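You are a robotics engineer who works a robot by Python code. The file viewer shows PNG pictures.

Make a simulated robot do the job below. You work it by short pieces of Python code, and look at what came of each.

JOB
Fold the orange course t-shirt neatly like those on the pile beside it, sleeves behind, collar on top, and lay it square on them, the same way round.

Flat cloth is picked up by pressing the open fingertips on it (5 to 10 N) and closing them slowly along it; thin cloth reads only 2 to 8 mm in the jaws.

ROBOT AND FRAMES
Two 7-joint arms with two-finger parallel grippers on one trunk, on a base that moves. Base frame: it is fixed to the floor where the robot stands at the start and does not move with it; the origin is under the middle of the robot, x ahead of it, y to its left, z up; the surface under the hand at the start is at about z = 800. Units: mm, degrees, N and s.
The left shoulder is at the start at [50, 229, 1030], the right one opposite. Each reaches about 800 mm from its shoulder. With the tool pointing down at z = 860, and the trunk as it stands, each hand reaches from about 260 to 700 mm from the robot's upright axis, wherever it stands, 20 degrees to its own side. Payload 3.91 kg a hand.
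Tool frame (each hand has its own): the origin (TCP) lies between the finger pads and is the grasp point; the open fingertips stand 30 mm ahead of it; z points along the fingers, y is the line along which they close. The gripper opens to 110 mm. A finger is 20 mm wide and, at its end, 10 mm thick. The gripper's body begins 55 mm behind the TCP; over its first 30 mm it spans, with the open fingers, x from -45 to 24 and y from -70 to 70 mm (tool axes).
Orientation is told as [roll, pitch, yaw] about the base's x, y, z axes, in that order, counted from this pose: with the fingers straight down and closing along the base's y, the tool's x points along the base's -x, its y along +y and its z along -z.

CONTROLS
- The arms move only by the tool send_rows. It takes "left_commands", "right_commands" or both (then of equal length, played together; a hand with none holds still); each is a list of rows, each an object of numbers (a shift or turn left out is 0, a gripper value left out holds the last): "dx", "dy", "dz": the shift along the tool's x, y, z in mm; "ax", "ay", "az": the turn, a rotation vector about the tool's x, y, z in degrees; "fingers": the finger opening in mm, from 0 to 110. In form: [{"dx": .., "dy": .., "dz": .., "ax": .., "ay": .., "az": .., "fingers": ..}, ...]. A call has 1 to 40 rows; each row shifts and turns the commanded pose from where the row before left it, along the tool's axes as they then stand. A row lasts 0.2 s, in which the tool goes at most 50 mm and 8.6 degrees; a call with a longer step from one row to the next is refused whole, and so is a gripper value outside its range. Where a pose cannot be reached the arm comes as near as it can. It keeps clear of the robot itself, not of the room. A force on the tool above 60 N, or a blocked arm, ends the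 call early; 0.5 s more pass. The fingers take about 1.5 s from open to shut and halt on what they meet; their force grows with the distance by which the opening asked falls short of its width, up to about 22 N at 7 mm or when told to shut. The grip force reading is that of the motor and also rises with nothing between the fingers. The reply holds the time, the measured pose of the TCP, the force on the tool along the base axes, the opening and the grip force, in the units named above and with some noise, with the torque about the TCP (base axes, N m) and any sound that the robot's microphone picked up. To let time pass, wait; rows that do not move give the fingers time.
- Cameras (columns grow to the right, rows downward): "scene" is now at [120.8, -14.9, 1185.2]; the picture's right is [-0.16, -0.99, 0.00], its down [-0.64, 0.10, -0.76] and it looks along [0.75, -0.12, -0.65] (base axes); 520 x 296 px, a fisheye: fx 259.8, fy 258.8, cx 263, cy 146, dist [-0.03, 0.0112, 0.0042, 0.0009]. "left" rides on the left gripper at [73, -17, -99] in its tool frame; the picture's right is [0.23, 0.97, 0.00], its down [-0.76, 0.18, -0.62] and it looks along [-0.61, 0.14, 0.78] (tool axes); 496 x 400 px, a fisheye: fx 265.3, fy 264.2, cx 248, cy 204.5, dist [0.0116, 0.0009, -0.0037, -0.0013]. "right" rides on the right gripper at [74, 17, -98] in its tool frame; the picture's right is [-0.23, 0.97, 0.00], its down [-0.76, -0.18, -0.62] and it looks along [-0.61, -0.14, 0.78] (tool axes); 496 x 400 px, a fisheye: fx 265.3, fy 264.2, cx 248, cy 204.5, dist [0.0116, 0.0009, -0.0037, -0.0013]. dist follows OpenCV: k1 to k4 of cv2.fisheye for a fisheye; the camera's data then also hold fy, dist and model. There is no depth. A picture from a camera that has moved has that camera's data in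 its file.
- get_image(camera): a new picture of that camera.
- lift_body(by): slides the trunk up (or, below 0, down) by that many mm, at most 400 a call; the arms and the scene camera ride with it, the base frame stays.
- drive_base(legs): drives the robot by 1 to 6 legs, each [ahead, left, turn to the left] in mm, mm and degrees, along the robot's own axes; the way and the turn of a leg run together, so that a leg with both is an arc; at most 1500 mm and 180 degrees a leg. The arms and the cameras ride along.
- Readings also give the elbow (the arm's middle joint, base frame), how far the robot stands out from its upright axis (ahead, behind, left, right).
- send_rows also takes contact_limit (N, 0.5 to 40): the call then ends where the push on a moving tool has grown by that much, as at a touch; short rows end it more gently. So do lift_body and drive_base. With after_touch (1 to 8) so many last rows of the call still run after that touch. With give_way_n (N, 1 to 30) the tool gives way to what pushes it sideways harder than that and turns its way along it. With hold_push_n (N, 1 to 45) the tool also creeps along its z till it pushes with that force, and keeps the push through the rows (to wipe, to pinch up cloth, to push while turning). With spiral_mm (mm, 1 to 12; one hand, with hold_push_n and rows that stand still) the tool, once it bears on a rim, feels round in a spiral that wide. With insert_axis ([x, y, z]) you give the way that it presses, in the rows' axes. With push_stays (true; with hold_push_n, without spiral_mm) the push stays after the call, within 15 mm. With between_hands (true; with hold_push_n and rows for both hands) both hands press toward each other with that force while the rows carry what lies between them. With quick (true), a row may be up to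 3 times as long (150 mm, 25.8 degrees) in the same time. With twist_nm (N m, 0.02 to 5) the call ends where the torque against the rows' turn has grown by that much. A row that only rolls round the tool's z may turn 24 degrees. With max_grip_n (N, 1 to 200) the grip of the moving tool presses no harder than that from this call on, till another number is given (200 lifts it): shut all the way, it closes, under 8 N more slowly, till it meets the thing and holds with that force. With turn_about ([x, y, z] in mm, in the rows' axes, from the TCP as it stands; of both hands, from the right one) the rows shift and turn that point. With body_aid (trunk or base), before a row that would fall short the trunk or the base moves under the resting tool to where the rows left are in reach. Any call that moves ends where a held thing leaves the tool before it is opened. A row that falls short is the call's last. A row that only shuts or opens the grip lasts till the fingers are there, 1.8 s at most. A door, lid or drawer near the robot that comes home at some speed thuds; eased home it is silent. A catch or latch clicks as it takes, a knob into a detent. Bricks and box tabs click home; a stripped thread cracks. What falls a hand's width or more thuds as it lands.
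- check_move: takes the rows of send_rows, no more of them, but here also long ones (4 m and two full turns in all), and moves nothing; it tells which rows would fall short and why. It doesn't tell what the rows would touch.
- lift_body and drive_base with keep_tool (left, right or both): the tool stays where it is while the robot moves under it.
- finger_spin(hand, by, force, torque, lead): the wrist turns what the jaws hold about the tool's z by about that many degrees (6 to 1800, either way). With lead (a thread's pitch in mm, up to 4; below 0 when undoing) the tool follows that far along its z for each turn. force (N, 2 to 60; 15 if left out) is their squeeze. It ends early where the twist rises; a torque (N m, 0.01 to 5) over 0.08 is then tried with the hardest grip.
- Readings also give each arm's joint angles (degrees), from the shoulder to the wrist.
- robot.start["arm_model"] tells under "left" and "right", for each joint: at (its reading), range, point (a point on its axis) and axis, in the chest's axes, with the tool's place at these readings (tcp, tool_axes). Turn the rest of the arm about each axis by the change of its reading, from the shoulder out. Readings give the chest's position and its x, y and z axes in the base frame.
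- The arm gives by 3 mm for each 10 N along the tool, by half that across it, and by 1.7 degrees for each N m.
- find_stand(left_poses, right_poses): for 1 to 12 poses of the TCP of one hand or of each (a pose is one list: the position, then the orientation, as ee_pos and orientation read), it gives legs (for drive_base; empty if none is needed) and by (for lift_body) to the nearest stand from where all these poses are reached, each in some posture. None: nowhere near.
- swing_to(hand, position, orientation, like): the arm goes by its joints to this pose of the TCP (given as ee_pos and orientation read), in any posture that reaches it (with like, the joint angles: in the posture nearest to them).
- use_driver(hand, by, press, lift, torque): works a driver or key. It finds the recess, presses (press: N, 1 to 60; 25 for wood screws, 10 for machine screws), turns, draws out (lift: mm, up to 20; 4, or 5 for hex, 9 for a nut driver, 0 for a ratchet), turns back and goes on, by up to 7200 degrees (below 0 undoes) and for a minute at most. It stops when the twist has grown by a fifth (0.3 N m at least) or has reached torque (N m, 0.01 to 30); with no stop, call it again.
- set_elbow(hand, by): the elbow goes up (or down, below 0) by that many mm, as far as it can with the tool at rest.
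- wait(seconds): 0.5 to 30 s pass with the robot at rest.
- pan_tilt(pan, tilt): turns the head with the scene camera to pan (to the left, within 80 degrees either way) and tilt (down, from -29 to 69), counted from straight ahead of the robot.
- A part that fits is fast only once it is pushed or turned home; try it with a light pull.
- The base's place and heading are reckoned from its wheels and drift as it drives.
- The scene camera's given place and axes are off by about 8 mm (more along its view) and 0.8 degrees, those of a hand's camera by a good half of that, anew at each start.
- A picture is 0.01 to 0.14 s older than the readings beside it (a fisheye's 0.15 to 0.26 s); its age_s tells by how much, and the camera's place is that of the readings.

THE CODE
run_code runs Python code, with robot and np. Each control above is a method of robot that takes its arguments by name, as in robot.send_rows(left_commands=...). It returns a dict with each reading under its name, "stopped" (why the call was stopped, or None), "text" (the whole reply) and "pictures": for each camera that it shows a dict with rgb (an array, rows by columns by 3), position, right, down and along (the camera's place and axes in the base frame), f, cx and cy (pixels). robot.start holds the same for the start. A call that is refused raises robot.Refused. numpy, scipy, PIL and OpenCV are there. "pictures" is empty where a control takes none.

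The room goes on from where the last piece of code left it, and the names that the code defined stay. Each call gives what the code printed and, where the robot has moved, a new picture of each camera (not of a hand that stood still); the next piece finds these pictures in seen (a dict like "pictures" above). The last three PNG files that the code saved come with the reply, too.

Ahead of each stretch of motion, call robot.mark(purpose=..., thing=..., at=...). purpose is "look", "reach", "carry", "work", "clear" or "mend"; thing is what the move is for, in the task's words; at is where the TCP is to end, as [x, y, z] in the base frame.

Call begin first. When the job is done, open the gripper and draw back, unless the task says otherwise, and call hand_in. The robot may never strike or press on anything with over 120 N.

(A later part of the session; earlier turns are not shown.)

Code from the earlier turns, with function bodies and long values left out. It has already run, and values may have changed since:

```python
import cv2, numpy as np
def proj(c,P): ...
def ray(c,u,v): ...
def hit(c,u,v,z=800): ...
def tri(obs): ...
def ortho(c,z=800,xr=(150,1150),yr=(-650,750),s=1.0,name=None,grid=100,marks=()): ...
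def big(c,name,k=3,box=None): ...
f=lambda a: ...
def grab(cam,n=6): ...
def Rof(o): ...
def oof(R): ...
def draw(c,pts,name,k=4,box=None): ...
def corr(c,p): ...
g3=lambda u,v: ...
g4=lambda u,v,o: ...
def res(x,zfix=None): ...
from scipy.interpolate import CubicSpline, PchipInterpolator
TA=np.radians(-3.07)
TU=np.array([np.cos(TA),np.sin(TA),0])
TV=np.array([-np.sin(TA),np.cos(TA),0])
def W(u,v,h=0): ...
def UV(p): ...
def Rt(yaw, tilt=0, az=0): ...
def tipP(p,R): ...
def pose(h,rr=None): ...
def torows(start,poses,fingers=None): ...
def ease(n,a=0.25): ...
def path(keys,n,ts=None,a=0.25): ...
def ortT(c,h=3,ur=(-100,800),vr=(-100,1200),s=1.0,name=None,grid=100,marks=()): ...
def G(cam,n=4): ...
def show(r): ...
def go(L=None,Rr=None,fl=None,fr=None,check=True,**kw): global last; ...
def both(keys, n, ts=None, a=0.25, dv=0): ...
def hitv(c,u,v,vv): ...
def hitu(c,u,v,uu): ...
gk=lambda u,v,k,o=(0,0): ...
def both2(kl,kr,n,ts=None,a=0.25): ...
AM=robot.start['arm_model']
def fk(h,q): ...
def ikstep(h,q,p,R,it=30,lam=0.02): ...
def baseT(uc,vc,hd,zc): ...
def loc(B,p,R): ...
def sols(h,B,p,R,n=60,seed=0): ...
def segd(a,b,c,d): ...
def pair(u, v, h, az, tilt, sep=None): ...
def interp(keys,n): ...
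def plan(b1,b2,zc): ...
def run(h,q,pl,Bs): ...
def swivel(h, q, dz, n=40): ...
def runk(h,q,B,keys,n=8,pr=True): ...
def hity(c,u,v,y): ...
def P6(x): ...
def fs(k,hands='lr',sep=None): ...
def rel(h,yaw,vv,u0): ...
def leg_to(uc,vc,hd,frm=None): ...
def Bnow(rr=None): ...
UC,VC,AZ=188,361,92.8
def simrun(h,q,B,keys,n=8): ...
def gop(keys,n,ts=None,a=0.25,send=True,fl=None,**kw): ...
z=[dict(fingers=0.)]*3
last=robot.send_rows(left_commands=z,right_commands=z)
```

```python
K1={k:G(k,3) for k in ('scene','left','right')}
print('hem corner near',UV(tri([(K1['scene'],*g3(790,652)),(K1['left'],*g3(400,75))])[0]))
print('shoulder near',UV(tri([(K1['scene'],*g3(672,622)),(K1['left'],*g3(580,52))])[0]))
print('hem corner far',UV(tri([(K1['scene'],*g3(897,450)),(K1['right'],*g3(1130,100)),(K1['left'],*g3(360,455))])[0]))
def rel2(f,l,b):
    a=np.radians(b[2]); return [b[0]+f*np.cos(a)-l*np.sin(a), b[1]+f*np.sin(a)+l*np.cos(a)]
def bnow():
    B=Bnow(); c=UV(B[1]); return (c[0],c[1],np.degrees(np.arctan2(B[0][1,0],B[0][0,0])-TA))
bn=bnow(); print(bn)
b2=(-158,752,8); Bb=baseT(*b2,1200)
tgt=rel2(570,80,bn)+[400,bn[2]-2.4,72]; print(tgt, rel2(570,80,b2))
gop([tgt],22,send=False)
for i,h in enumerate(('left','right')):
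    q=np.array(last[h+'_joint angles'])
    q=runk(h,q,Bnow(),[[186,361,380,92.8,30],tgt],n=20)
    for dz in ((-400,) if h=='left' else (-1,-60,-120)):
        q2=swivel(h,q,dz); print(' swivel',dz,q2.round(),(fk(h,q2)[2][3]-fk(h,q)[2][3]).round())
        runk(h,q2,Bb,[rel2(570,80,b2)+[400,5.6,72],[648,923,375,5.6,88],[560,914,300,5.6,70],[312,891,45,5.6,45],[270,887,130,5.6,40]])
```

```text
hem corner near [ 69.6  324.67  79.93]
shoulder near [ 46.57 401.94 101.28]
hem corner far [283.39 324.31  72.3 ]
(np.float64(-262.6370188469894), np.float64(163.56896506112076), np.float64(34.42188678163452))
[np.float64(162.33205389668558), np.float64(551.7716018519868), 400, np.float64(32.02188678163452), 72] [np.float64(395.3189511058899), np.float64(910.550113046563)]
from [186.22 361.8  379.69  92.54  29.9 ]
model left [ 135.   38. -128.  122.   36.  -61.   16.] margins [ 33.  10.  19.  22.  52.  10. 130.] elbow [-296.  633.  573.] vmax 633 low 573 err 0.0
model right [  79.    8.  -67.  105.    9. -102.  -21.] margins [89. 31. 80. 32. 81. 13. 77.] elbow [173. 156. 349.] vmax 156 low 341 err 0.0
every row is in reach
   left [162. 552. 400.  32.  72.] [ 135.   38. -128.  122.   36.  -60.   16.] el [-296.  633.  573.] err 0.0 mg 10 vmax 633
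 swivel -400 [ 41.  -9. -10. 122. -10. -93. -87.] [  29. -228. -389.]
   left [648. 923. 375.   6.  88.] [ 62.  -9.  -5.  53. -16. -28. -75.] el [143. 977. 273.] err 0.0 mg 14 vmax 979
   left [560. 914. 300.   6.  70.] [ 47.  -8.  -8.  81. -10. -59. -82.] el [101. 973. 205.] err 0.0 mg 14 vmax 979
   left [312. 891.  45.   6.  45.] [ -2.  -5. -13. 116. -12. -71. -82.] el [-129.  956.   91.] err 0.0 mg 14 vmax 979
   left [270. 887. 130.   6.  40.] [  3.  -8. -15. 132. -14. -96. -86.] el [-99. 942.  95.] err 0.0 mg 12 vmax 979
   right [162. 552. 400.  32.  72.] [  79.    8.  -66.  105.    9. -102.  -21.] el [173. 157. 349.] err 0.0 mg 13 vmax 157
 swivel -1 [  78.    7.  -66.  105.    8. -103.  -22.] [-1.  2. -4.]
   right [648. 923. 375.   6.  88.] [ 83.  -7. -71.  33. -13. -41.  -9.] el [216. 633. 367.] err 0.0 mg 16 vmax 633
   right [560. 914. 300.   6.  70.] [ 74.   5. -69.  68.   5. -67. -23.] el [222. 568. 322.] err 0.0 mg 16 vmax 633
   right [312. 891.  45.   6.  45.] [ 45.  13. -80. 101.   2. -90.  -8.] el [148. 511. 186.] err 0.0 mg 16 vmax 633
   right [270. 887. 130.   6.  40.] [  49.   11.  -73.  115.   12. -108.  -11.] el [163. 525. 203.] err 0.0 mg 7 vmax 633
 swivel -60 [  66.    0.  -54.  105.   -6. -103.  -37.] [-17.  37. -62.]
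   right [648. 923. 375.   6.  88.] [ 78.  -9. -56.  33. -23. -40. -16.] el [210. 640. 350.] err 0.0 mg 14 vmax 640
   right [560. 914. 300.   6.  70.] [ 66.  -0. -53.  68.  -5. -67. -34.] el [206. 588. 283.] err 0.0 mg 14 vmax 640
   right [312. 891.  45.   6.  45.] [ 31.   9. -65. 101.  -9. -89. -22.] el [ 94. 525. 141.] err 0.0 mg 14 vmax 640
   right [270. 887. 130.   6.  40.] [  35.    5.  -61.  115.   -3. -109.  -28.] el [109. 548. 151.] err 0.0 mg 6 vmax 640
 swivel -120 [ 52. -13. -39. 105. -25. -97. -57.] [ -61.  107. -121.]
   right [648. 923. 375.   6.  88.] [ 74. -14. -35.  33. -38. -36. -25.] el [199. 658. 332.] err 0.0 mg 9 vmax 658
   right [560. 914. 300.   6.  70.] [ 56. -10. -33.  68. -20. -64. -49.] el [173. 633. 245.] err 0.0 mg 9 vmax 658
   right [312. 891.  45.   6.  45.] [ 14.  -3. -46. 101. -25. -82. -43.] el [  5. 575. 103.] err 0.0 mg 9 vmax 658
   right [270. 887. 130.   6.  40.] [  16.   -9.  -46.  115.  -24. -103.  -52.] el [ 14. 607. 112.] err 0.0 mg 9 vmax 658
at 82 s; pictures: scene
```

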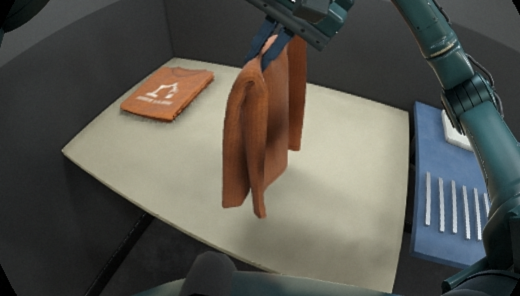

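```python
robot.mark(purpose='carry',thing='the folded orange t-shirt, to the pile',at=list(W(305,955,65)))
if gop([tgt],24):
    last=robot.set_elbow(hand='left',by=-385); show(last)
    K2={k:G(k,3) for k in ('scene','left','right')}
    big(K2['left'],'a.png',3); big(K2['right'],'b.png',3); big(K2['scene'],'c.png',3)
```

```text
from [186.22 361.8  379.69  92.54  29.9 ]
model left [ 135.   38. -128.  122.   36.  -61.   16.] margins [ 33.  10.  19.  22.  52.  10. 130.] elbow [-296.  633.  573.] vmax 633 low 573 err 0.0
model right [  79.    8.  -67.  105.    9. -102.  -21.] margins [89. 31. 80. 32. 81. 13. 77.] elbow [173. 156. 349.] vmax 156 low 340 err 0.0
t 86.9 stopped None
left tip uvh [127.83 605.91 400.58] ori [71.9, -0.1, -60.8] F [0.9, 0.5, -1.2] w 7.8 gf 12.3 J [132.4, 39.3, -124.3, 122.3, 36.4, -62.6, 13.2] elb [77.0, 188.9, 1360.9]
right tip uvh [197.22 496.41 399.53] ori [-71.8, 0.2, 119.1] F [-0.6, 0.0, 0.4] w 4.7 gf 22.0 J [78.6, 7.6, -66.1, 104.7, 8.6, -102.4, -21.9] elb [518.1, -319.1, 1147.0]
base [80.6, -288.5, 31.4] out [580.0, 300.0, 480.0, 310.0] chest [84.1, -289.3, 1200.1]
["left joints allow a turn about the tool's z of: [200.0, -270.0]", "right joints allow a turn about the tool's z of: [150.0, -210.0]"]
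t 90.2 stopped None
left tip uvh [127.75 606.73 400.43] ori [72.0, -0.1, -61.0] F [0.5, 1.0, -1.0] w 7.8 gf 12.8 J [47.7, 12.1, -23.4, 122.3, 2.8, -94.4, -64.2] elb [180.9, 105.1, 1010.0]
right tip uvh [196.4  496.66 399.83] ori [-71.8, 0.2, 119.1] F [-0.6, 0.1, 0.5] w 4.7 gf 22.1 J [78.5, 7.6, -66.1, 104.8, 8.5, -102.5, -21.9] elb [518.1, -319.1, 1147.0]
base [80.6, -288.5, 31.4] out [580.0, 300.0, 350.0, 310.0] chest [84.0, -288.7, 1201.2]
['left hand out of reach, approached as far as the arm can: row 1']
at 91 s; pictures: scene, right, left, a.png, b.png, c.png
```

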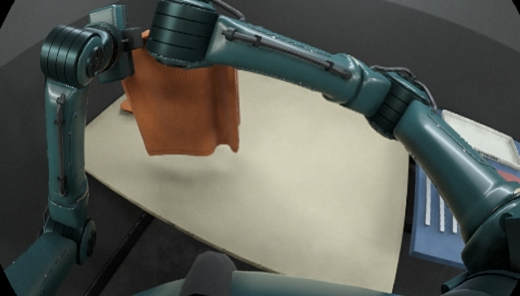

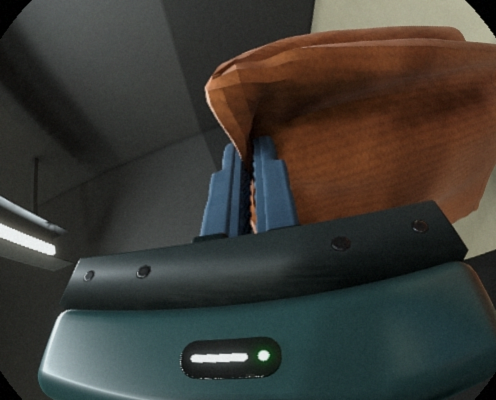

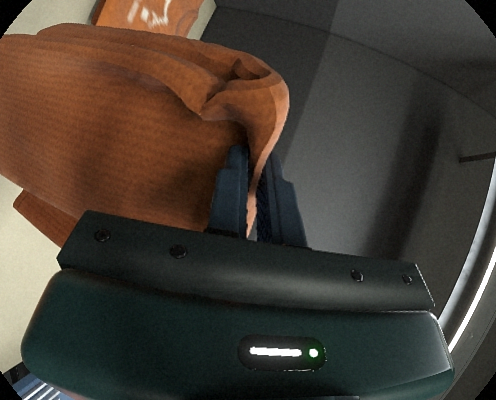

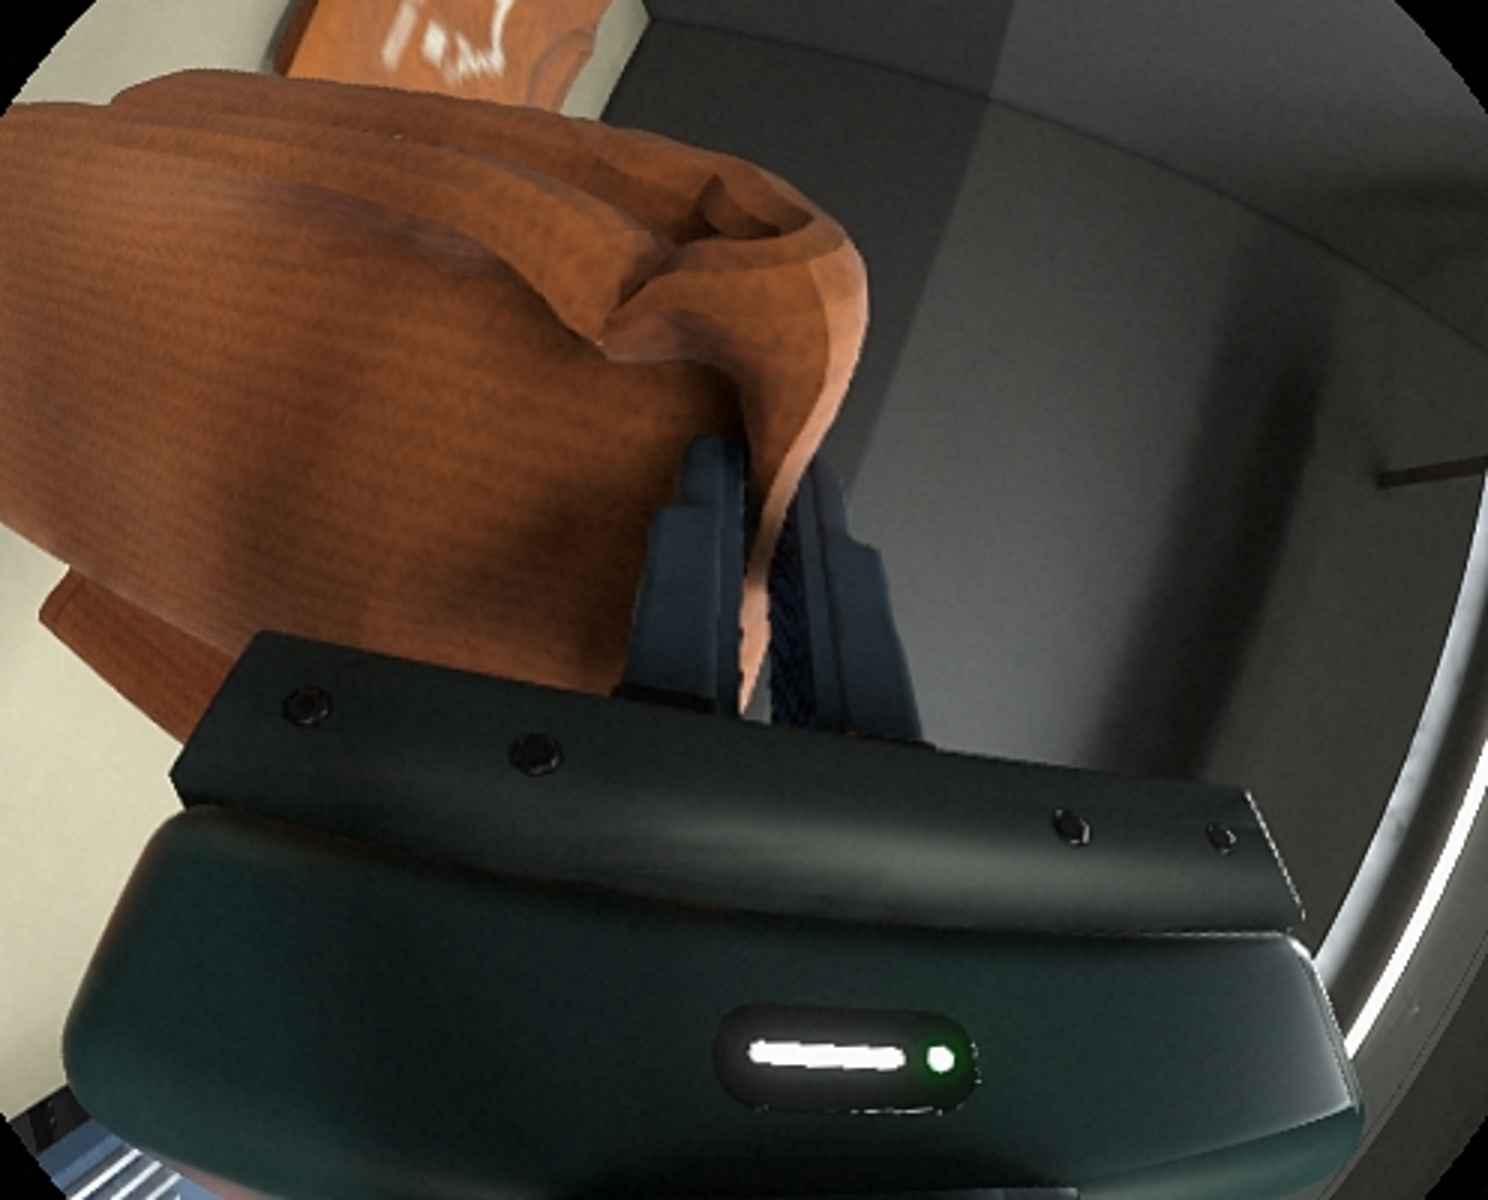

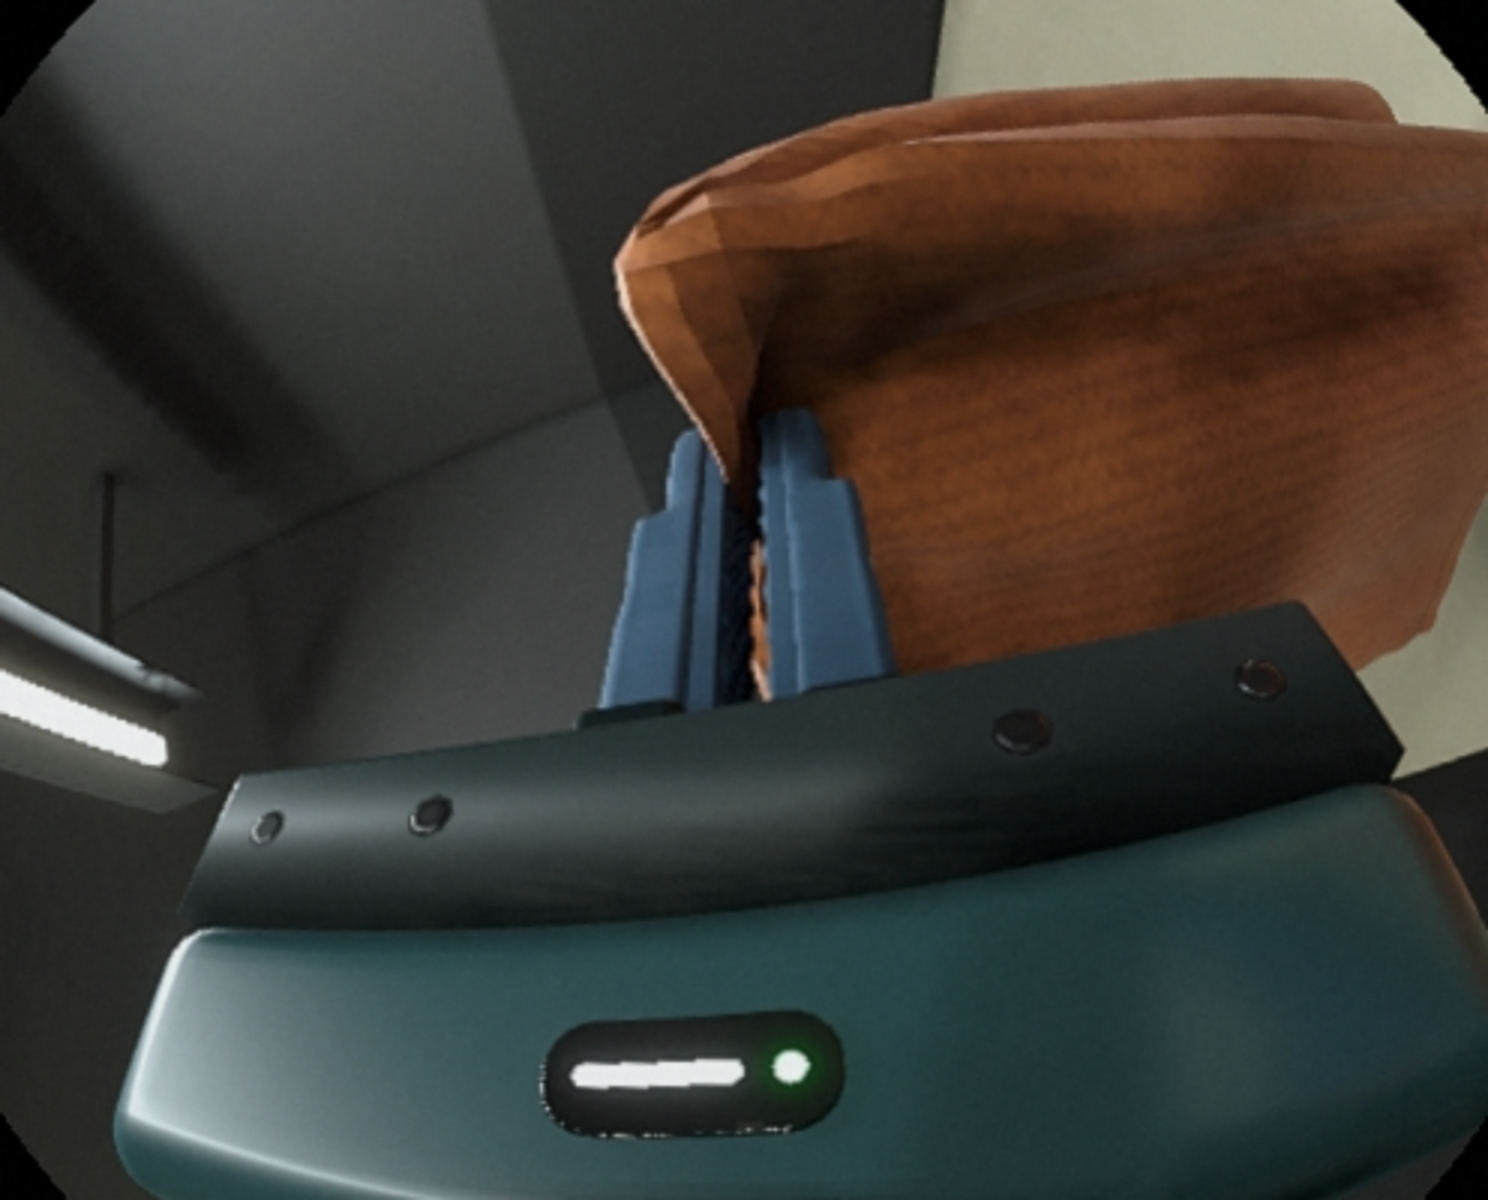

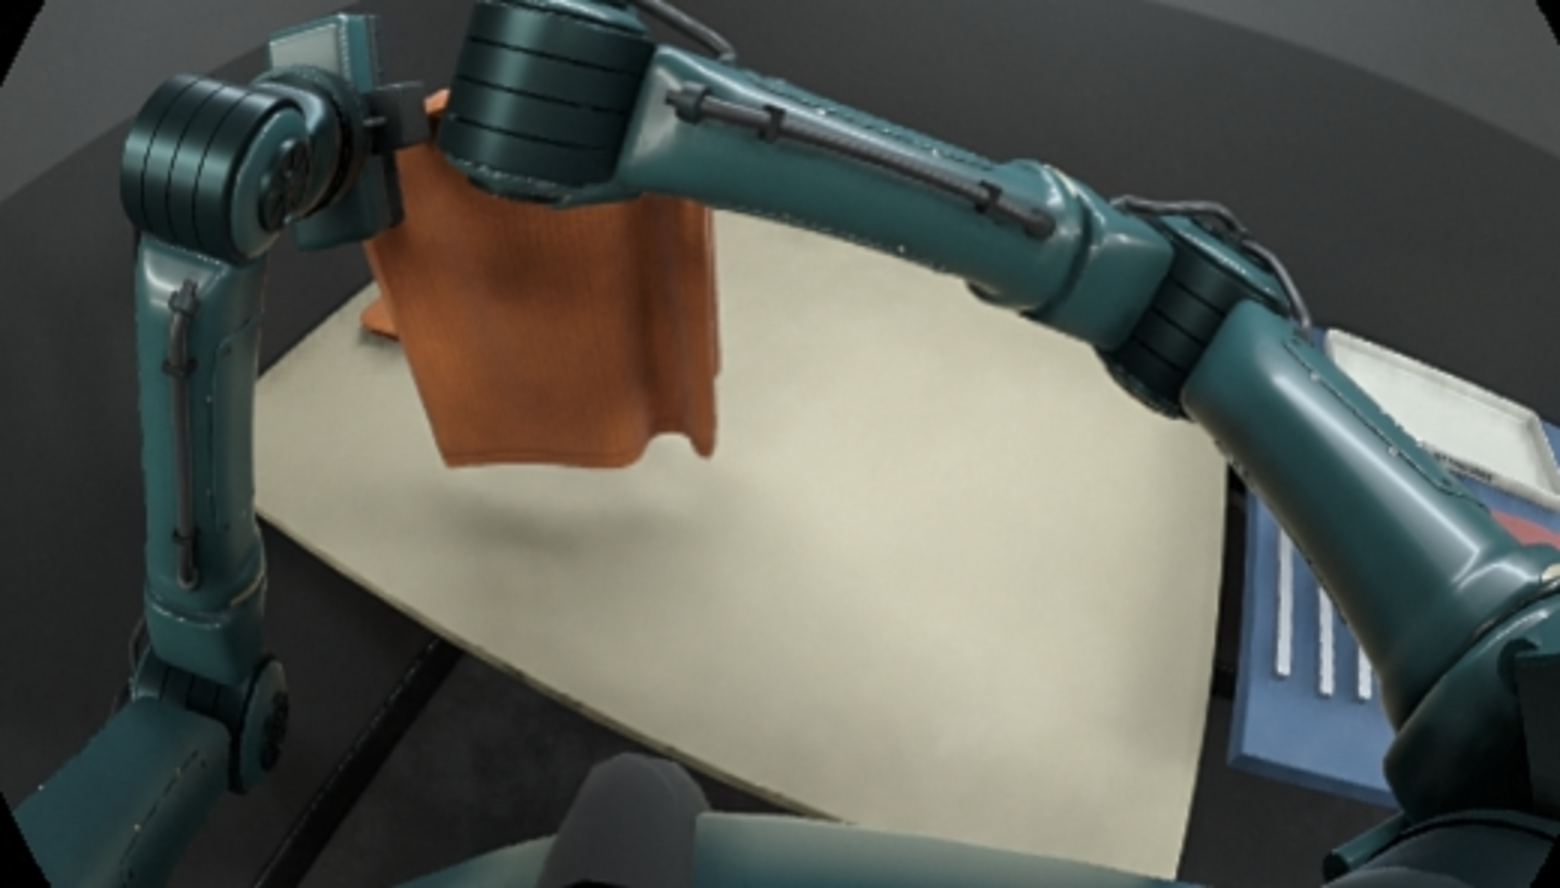

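```python
qL=np.array(last['left_joint angles']); qR=np.array(last['right_joint angles'])
for dz in (-10,-20,-30,-40):
    q2=swivel('left',qL,dz); print(dz,q2.round(),fk('left',q2)[2][3].round())
for b2 in ((-158,752,8),(-150,735,4),(-150,720,6)):
    Bb=baseT(*b2,1200); print(b2,'elbow at arrival',UV(Bb[0]@fk('left',qL)[2][3]+Bb[1]))
    ks=[rel2(570,80,b2)+[400,b2[2]-2.4,72],[645,923,375,5.6,88],[560,914,300,5.6,70],[312,891,45,5.6,45],[285,888,110,5.6,40]]
    runk('left',qL,Bb,ks); runk('right',qR,Bb,ks)
```

```text
-10 [ 46.   7. -20. 122.  -0. -95. -70.] [ 284.  261. -202.]
-20 [ 44.   0. -16. 122.  -5. -94. -77.] [ 278.  226. -212.]
-30 [ 41.  -9. -10. 122. -11. -93. -87.] [ 266.  175. -216.]
-40 [ 41.  -9. -10. 122. -11. -93. -87.] [ 266.  175. -216.]
(-158, 752, 8) elbow at arrival [  87.16 1075.56  208.44]
   left [645. 923. 375.   6.  88.] [ 64.   1. -25.  54. -13. -32. -55.] el [ 143. 1023.  279.] err 0.0 mg 24 vmax 1075
   left [560. 914. 300.   6.  70.] [ 51.   7. -27.  81.  -0. -60. -63.] el [ 106. 1049.  222.] err 0.0 mg 24 vmax 1075
   left [312. 891.  45.   6.  45.] [  7.  18. -31. 116.  -5. -74. -55.] el [ -98. 1081.  107.] err 0.0 mg 24 vmax 1081
   left [285. 888. 110.   6.  40.] [ 13.  17. -29. 127.   1. -94. -58.] el [ -70. 1078.  112.] err 0.0 mg 17 vmax 1081
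   right [645. 923. 375.   6.  88.] [ 82.  -7. -72.  35. -12. -43.  -9.] el [217. 628. 366.] err 0.0 mg 16 vmax 628
   right [560. 914. 300.   6.  70.] [ 74.   5. -69.  68.   6. -67. -22.] el [222. 567. 324.] err 0.0 mg 16 vmax 628
   right [312. 891.  45.   6.  45.] [ 46.  13. -81. 101.   2. -90.  -7.] el [149. 511. 188.] err 0.0 mg 16 vmax 628
   right [285. 888. 110.   6.  40.] [  49.   12.  -75.  111.   12. -103.  -11.] el [163. 519. 203.] err 0.0 mg 12 vmax 628
(-150, 735, 4) elbow at arrival [ 117.14 1040.67  208.44]
   left [645. 923. 375.   6.  88.] [ 59.   8. -22.  65.  -9. -36. -60.] el [ 153. 1023.  256.] err 0.0 mg 27 vmax 1047
   left [560. 914. 300.   6.  70.] [ 47.  13. -23.  89.   2. -63. -64.] el [ 114. 1048.  208.] err 0.0 mg 27 vmax 1048
   left [312. 891.  45.   6.  45.] [  1.  23. -25. 121.  -3. -74. -55.] el [-100. 1081.  111.] err 0.0 mg 23 vmax 1081
   left [285. 888. 110.   6.  40.] [  7.  22. -23. 132.   4. -94. -57.] el [ -71. 1080.  114.] err 0.0 mg 12 vmax 1082
   right [645. 923. 375.   6.  88.] [ 88. -21. -90.  14.   0. -34.  -0.] el [187. 661. 391.] err 1.1 mg 2 vmax 661
   right [560. 914. 300.   6.  70.] [ 85.  -2. -86.  60.  16. -63. -12.] el [221. 563. 373.] err 0.0 mg 2 vmax 661
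   right [312. 891.  45.   6.  45.] [ 61.   6. -97.  96.  14. -87.   6.] el [185. 515. 245.] err 0.0 mg 2 vmax 661
   right [285. 888. 110.   6.  40.] [ 65.   7. -90. 106.  25. -97.   3.] el [197. 513. 268.] err 0.0 mg 2 vmax 661
(-150, 720, 6) elbow at arrival [ 106.31 1034.8   208.44]
   left [645. 923. 375.   6.  88.] [ 60.   7. -22.  62.  -7. -33. -61.] el [ 148. 1014.  263.] err 0.0 mg 27 vmax 1039
   left [560. 914. 300.   6.  70.] [ 49.  13. -23.  86.   4. -61. -65.] el [ 108. 1040.  213.] err 0.0 mg 27 vmax 1040
   left [312. 891.  45.   6.  45.] [  3.  24. -25. 120.  -1. -72. -56.] el [-105. 1073.  114.] err 0.0 mg 24 vmax 1073
   left [285. 888. 110.   6.  40.] [  8.  24. -23. 131.   7. -93. -58.] el [ -77. 1076.  119.] err 0.0 mg 13 vmax 1076
   right [645. 923. 375.   6.  88.] [ 88. -21. -90.  13.   0. -35.  -0.] el [190. 656. 391.] err 1.3 mg 2 vmax 656
   right [560. 914. 300.   6.  70.] [ 85.  -2. -86.  60.  16. -64. -11.] el [227. 560. 372.] err 0.0 mg 2 vmax 656
   right [312. 891.  45.   6.  45.] [ 60.   6. -97.  95.  14. -88.   7.] el [191. 515. 243.] err 0.0 mg 2 vmax 656
   right [285. 888. 110.   6.  40.] [ 64.   6. -90. 105.  25. -98.   4.] el [204. 514. 266.] err 0.0 mg 2 vmax 656
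at 91 s; pictures: none, as the robot has not moved
```

```python
robot.mark(purpose='carry',thing='the folded orange t-shirt, to the pile',at=list(W(305,955,65)))
last=robot.set_elbow(hand='left',by=-24); show(last)
```

```text
t 92.3 stopped None
left tip uvh [127.99 606.69 400.33] ori [72.0, -0.2, -61.1] F [0.7, 0.4, -1.2] w 7.8 gf 12.6 J [43.7, 0.6, -15.7, 122.3, -4.6, -94.2, -76.8] elb [203.3, 49.1, 990.0]
right tip uvh [196.5  496.67 399.83] ori [-71.8, 0.2, 119.1] F [-0.8, 0.0, 0.2] w 4.7 gf 21.6 J [78.6, 7.5, -66.1, 104.8, 8.6, -102.5, -21.9] elb [518.1, -319.1, 1147.0]
base [80.6, -288.5, 31.4] out [580.0, 300.0, 300.0, 310.0] chest [84.1, -288.7, 1200.7]
at 93 s; pictures: scene
```

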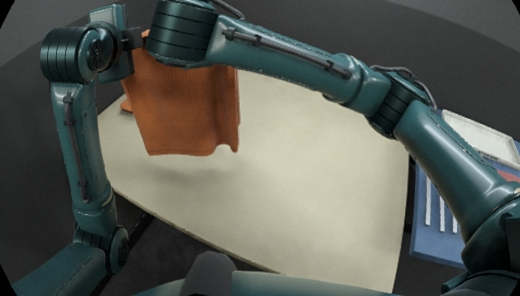

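```python
lg=leg_to(-235,735,8); print(lg)
last=robot.drive_base(legs=[lg]); show(last); print(bnow())
M={k:G(k,3) for k in ('scene','left','right')}
big(M['scene'],'a.png',3)
ortT(M['scene'],h=0,ur=(-50,800),vr=(-50,1200),s=1.1,name='b.png',grid=50)
```

```text
[237.9457274077071, 525.8463546609823, -26.47]
t 97.8 stopped None
left tip uvh [305.01 952.68 400.53] ori [72.0, 0.2, -87.3] F [0.9, 0.2, -1.2] w 7.8 gf 12.7 J [43.8, 0.8, -16.0, 122.3, -4.7, -94.3, -76.8] elb [392.9, 526.0, 990.0]
right tip uvh [317.93 823.32 399.83] ori [-71.8, 0.2, 92.7] F [-0.4, 0.5, 0.5] w 4.7 gf 22.2 J [78.6, 7.6, -66.1, 104.8, 8.5, -102.5, -21.9] elb [511.0, 54.9, 1147.0]
base [133.8, 272.6, 5.1] out [580.0, 300.0, 300.0, 310.0] chest [135.4, 274.5, 1200.6]
(np.float64(-241.4842208040894), np.float64(728.9131780278374), np.float64(8.066791854740622))
at 103 s; pictures: scene, right, left, a.png, b.png
```

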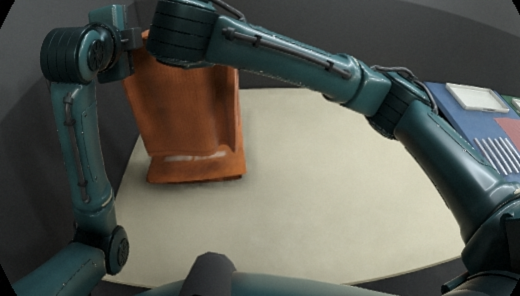

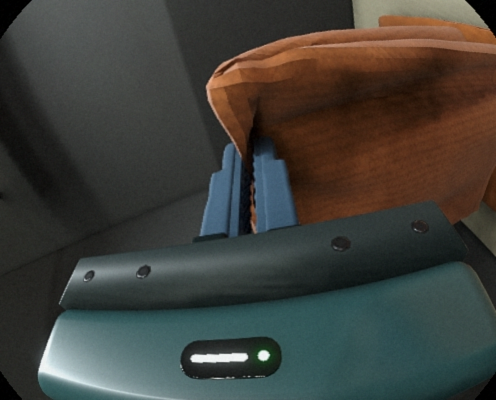

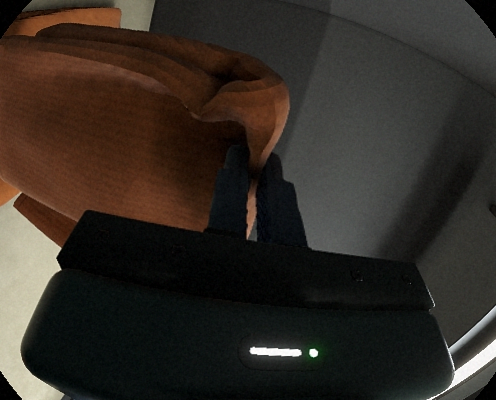

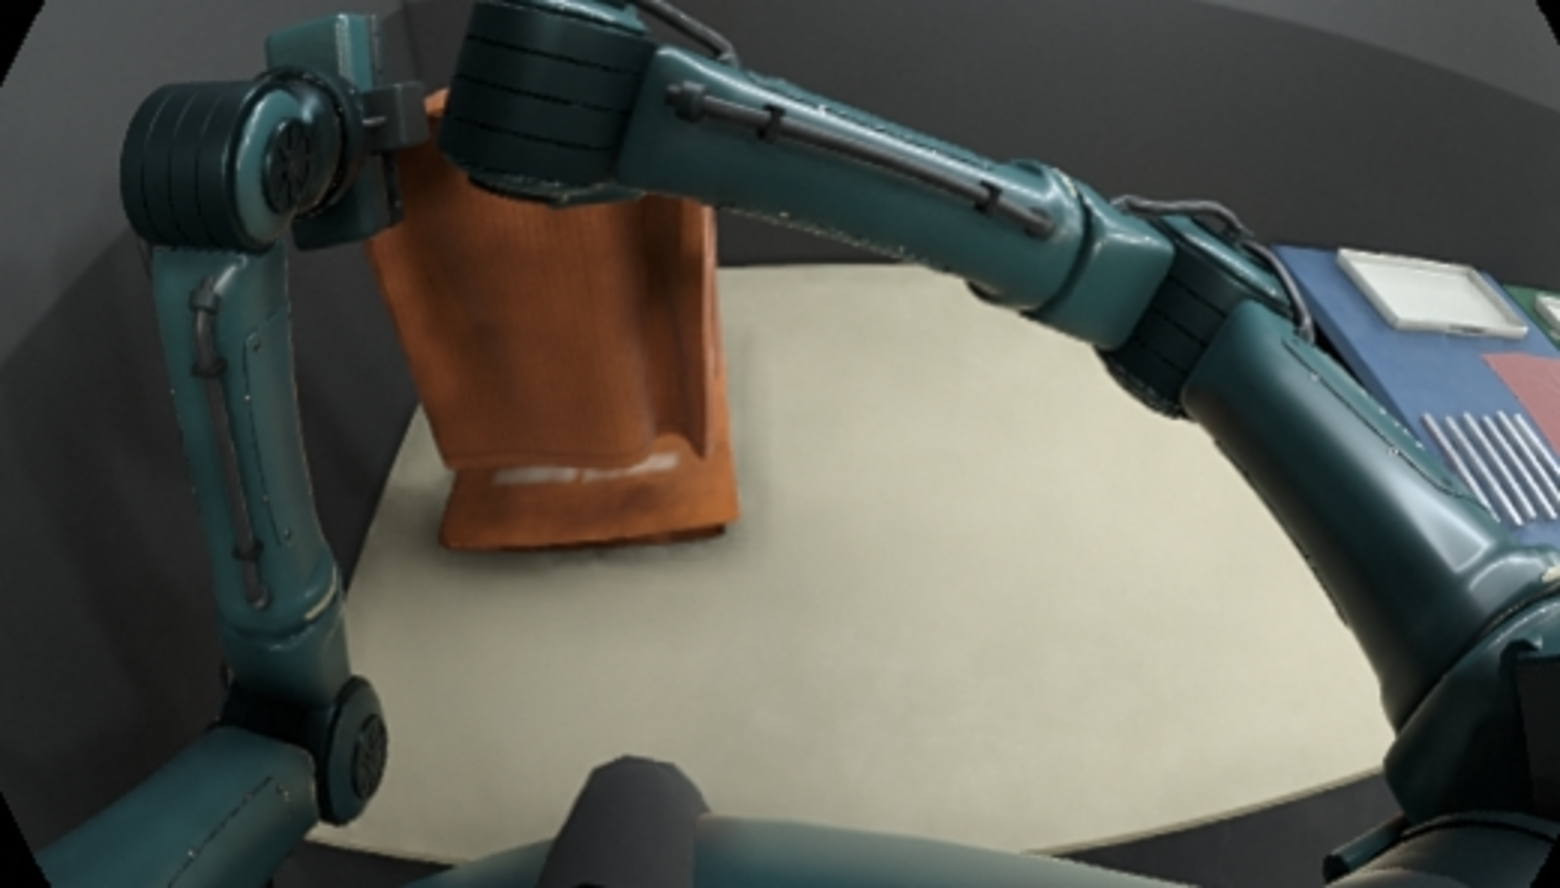

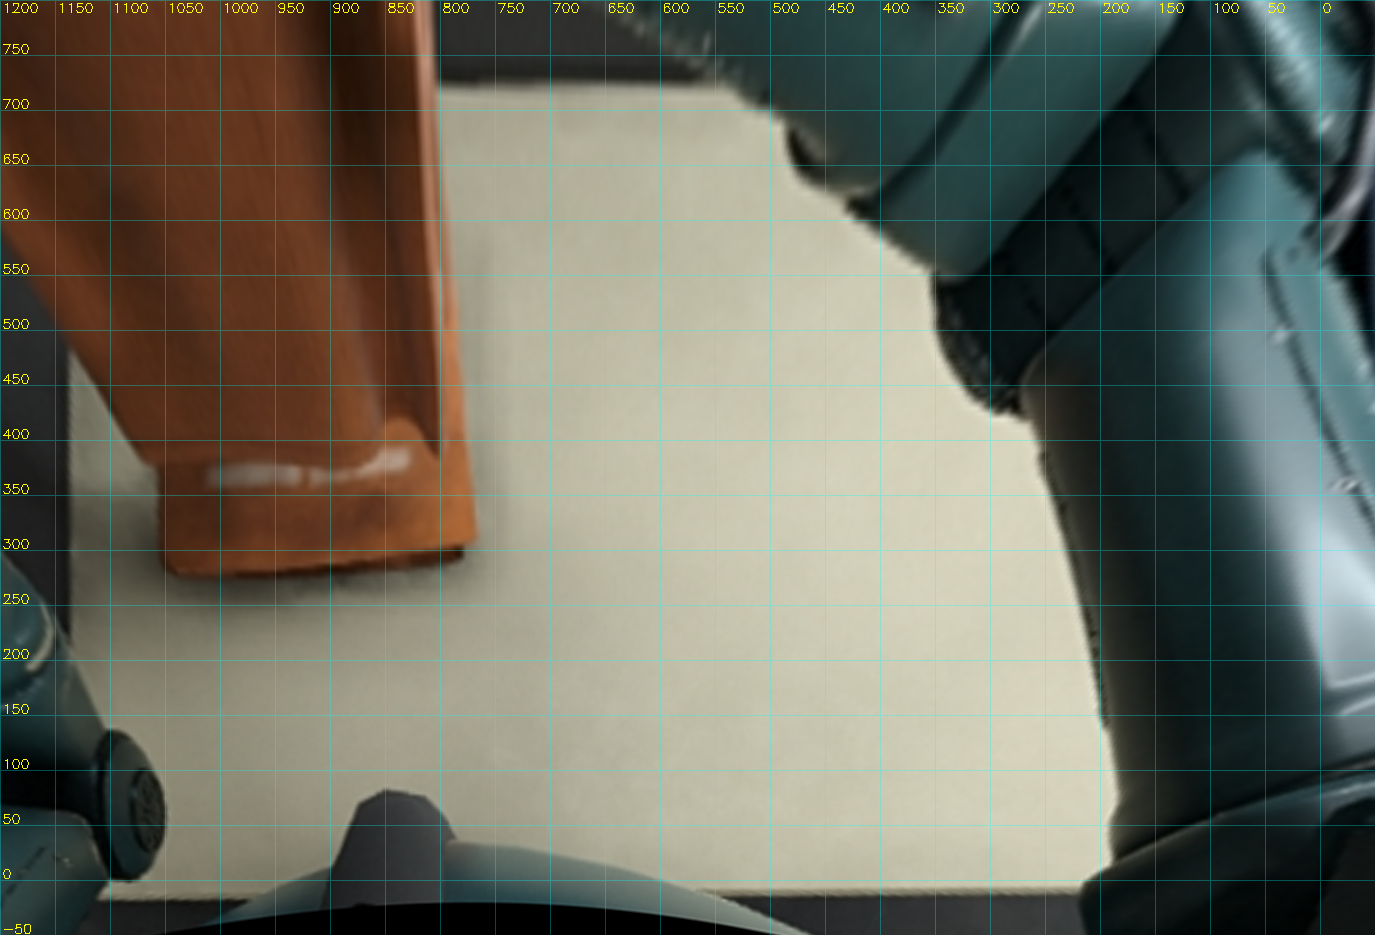

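```python
lg=leg_to(-160,760,8); lg[2]=0.; print(lg)
last=robot.drive_base(legs=[lg]); show(last); print(bnow())
M={k:G(k,4) for k in ('scene','left','right')}
big(M['scene'],'a.png',6,box=(100,70,300,230))
ortT(M['scene'],h=26,ur=(150,750),vr=(650,1200),s=2,name='b.png',grid=50)
ortT(M['scene'],h=0,ur=(-50,800),vr=(-50,1200),s=1.1,name='c.png',grid=50)
```

```text
[86.80642161240756, 21.070595633061053, 0.0]
t 104.6 stopped None
left tip uvh [386.83 988.11 400.33] ori [72.0, 0.2, -87.1] F [1.0, 0.5, -1.2] w 7.8 gf 12.8 J [43.8, 0.8, -16.0, 122.3, -4.8, -94.3, -76.8] elb [475.9, 554.9, 989.9]
right tip uvh [400.12 859.12 399.43] ori [-71.8, 0.2, 93.0] F [-0.3, 0.3, 0.5] w 4.7 gf 21.9 J [78.6, 7.6, -66.1, 104.8, 8.5, -102.5, -21.9] elb [596.0, 85.2, 1147.1]
base [216.8, 304.8, 5.3] out [580.0, 300.0, 300.0, 310.0] chest [219.9, 303.4, 1200.5]
(np.float64(-158.65325867974983), np.float64(762.2971818853173), np.float64(8.297110359969352))
at 108 s; pictures: scene, right, left, a.png, b.png, c.png
```

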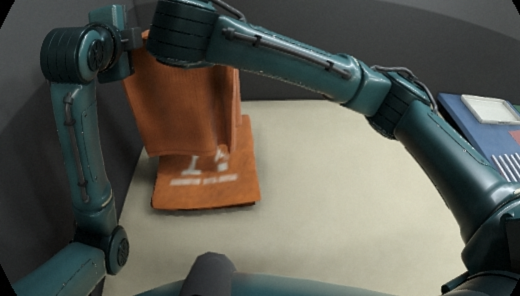

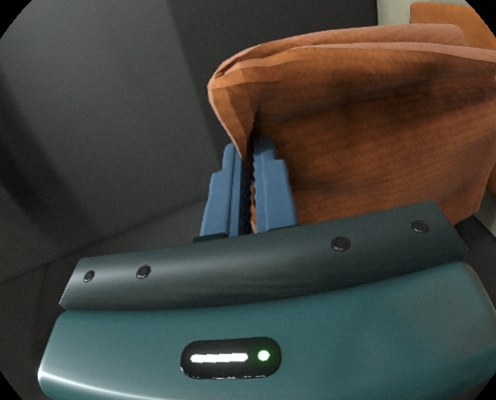

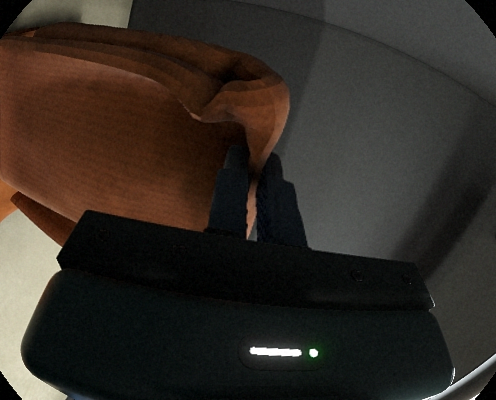

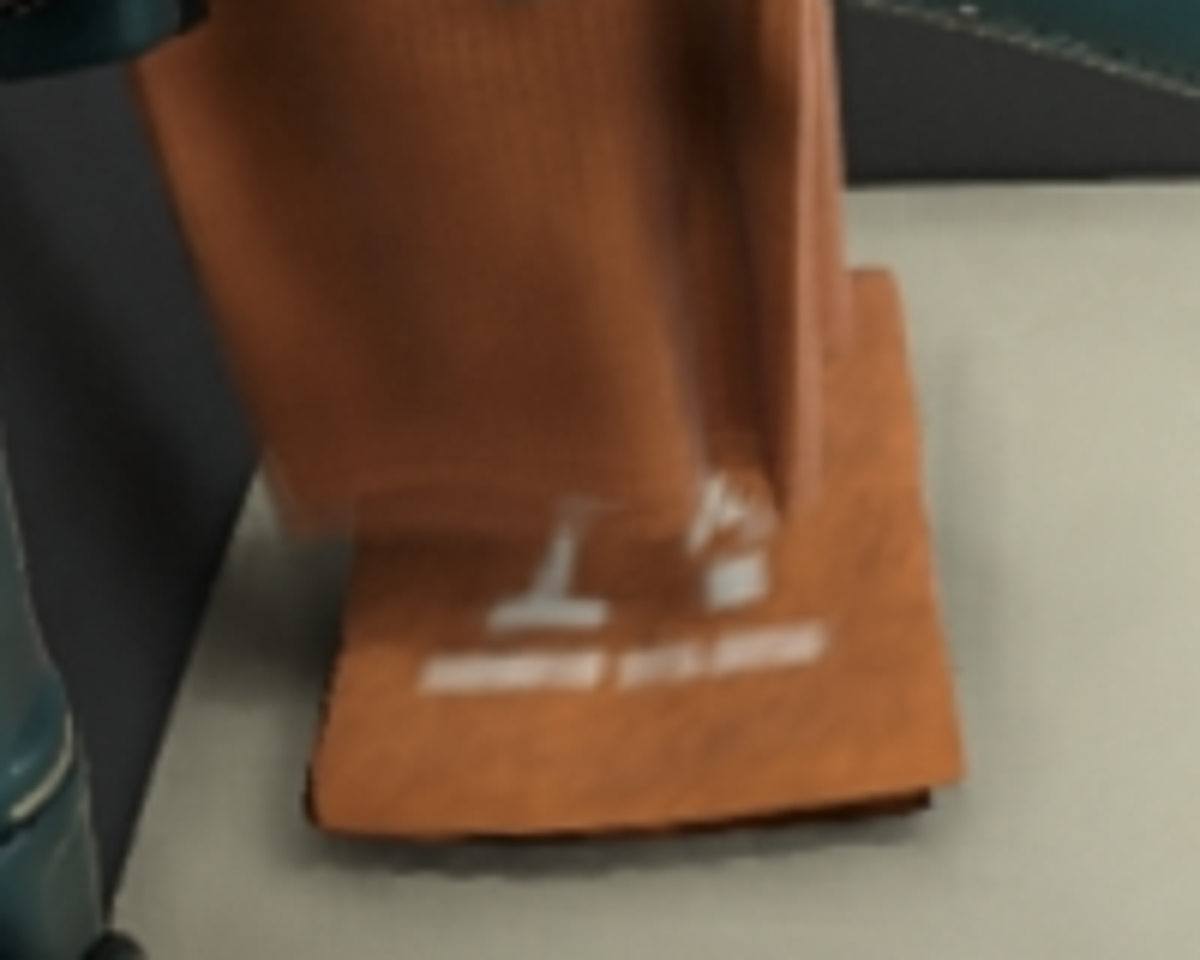

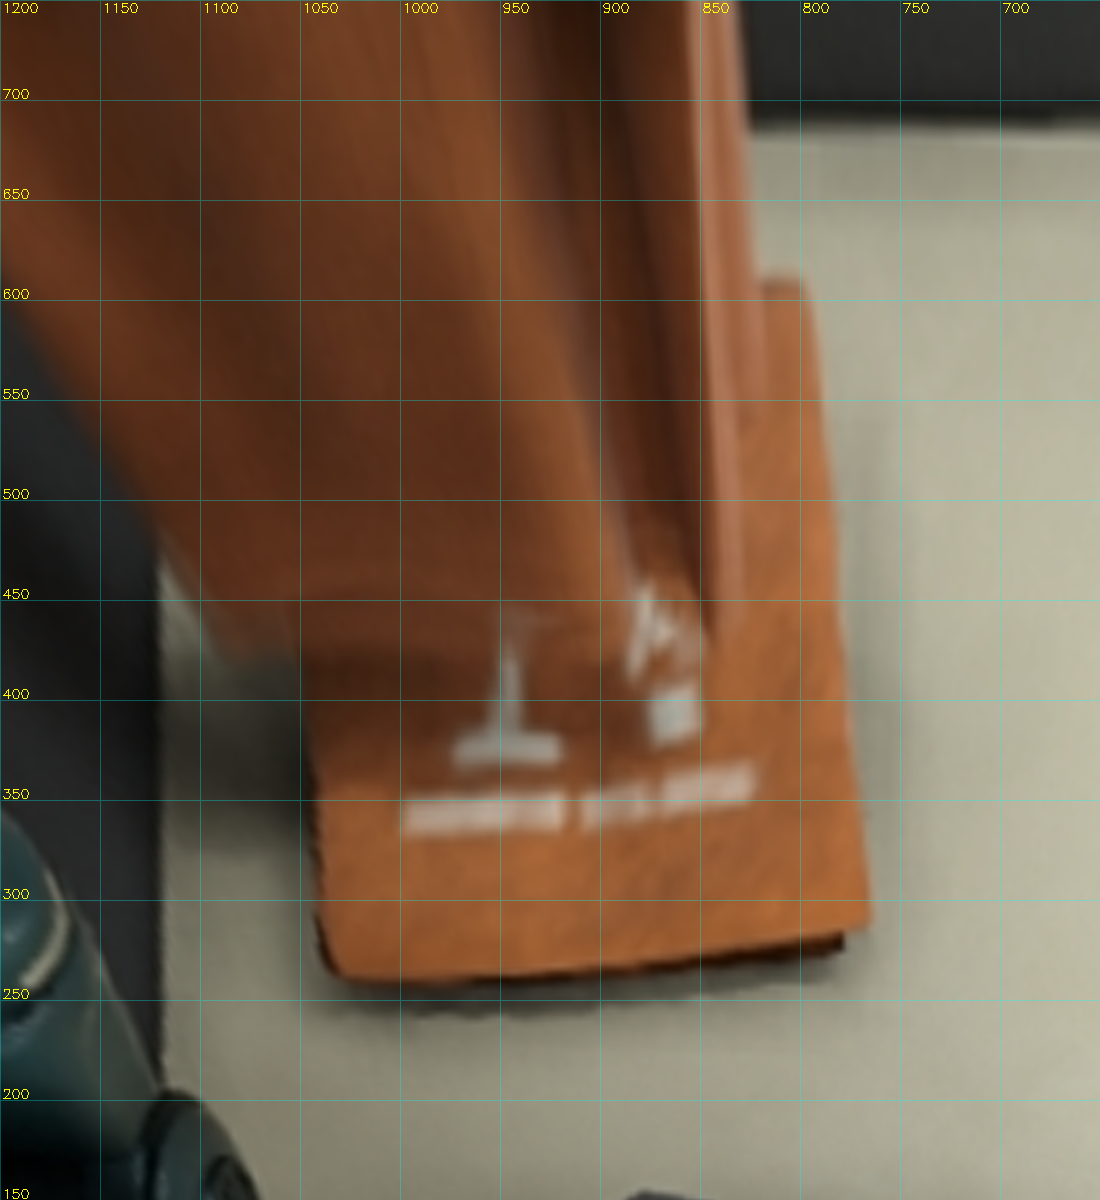

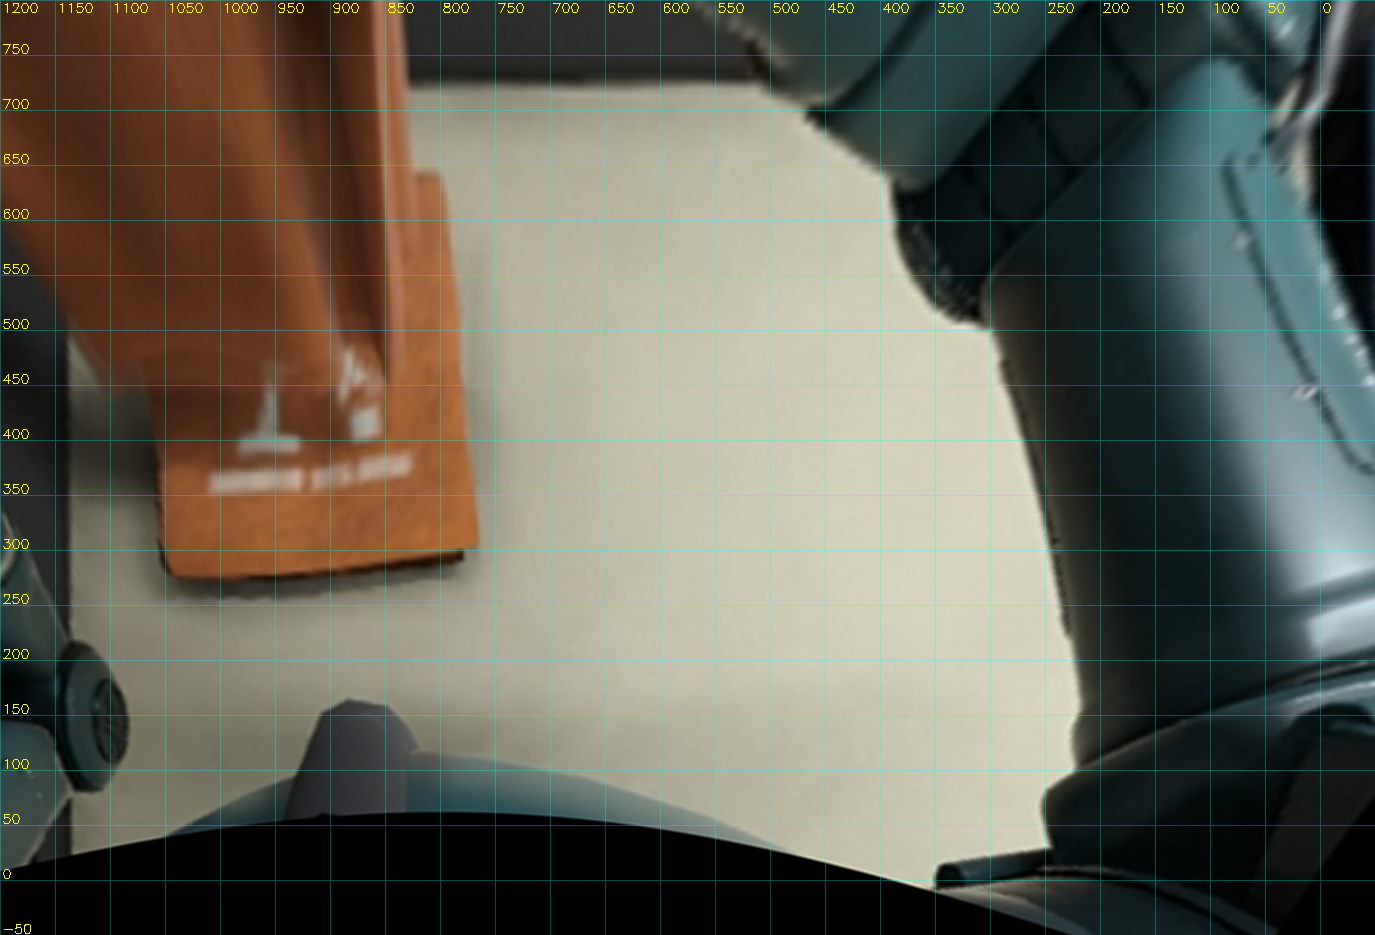

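```python
PAZ=5.7
def pk(u,h,t,dl=0): return [u,900+(u-270)*np.tan(np.radians(PAZ))+dl,h,PAZ,t]
robot.mark(purpose='carry',thing='the folded orange t-shirt, onto the pile',at=list(W(*pk(297,65,45)[:3])))
if gop([pk(652,368,86)],24,a=0.4):
    N={k:G(k,1) for k in ('scene','left','right')}
    big(N['scene'],'a.png',6,box=(130,10,330,230)); big(N['left'],'b.png',3); big(N['right'],'c.png',3)
```

```text
from [393.48 923.62 399.88   5.88  71.9 ]
model left [ 64.  -4. -14.  50. -13. -30. -67.] margins [106.  19. 131.  22. 151.  21.  95.] elbow [ 145. 1009.  283.] vmax 1029 low 189 err 0.0
model right [ 84. -10. -71.  28. -10. -39. -10.] margins [ 86.  13.  76.  26. 154.  13. 150.] elbow [212. 656. 373.] vmax 656 low 344 err 0.0
t 113.4 stopped None
left tip uvh [ 646.14 1002.14  367.85] ori [85.7, -0.2, -87.5] F [1.0, 0.1, -1.2] w 7.8 gf 12.1 J [64.5, -3.8, -15.4, 49.8, -12.8, -30.1, -65.9] elb [537.0, 536.1, 1085.0]
right tip uvh [658.8  872.85 368.36] ori [-86.1, -0.1, 92.7] F [-0.6, 0.2, 0.8] w 4.7 gf 22.2 J [83.1, -9.6, -69.4, 28.1, -11.3, -38.9, -11.0] elb [584.1, 177.0, 1171.0]
base [217.2, 304.9, 5.3] out [830.0, 300.0, 300.0, 300.0] chest [219.9, 303.3, 1200.5]
["left joints allow a turn about the tool's z of: [210.0, -280.0]", "right joints allow a turn about the tool's z of: [200.0, -180.0]"]
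at 114 s; pictures: scene, right, left, a.png, b.png, c.png
```

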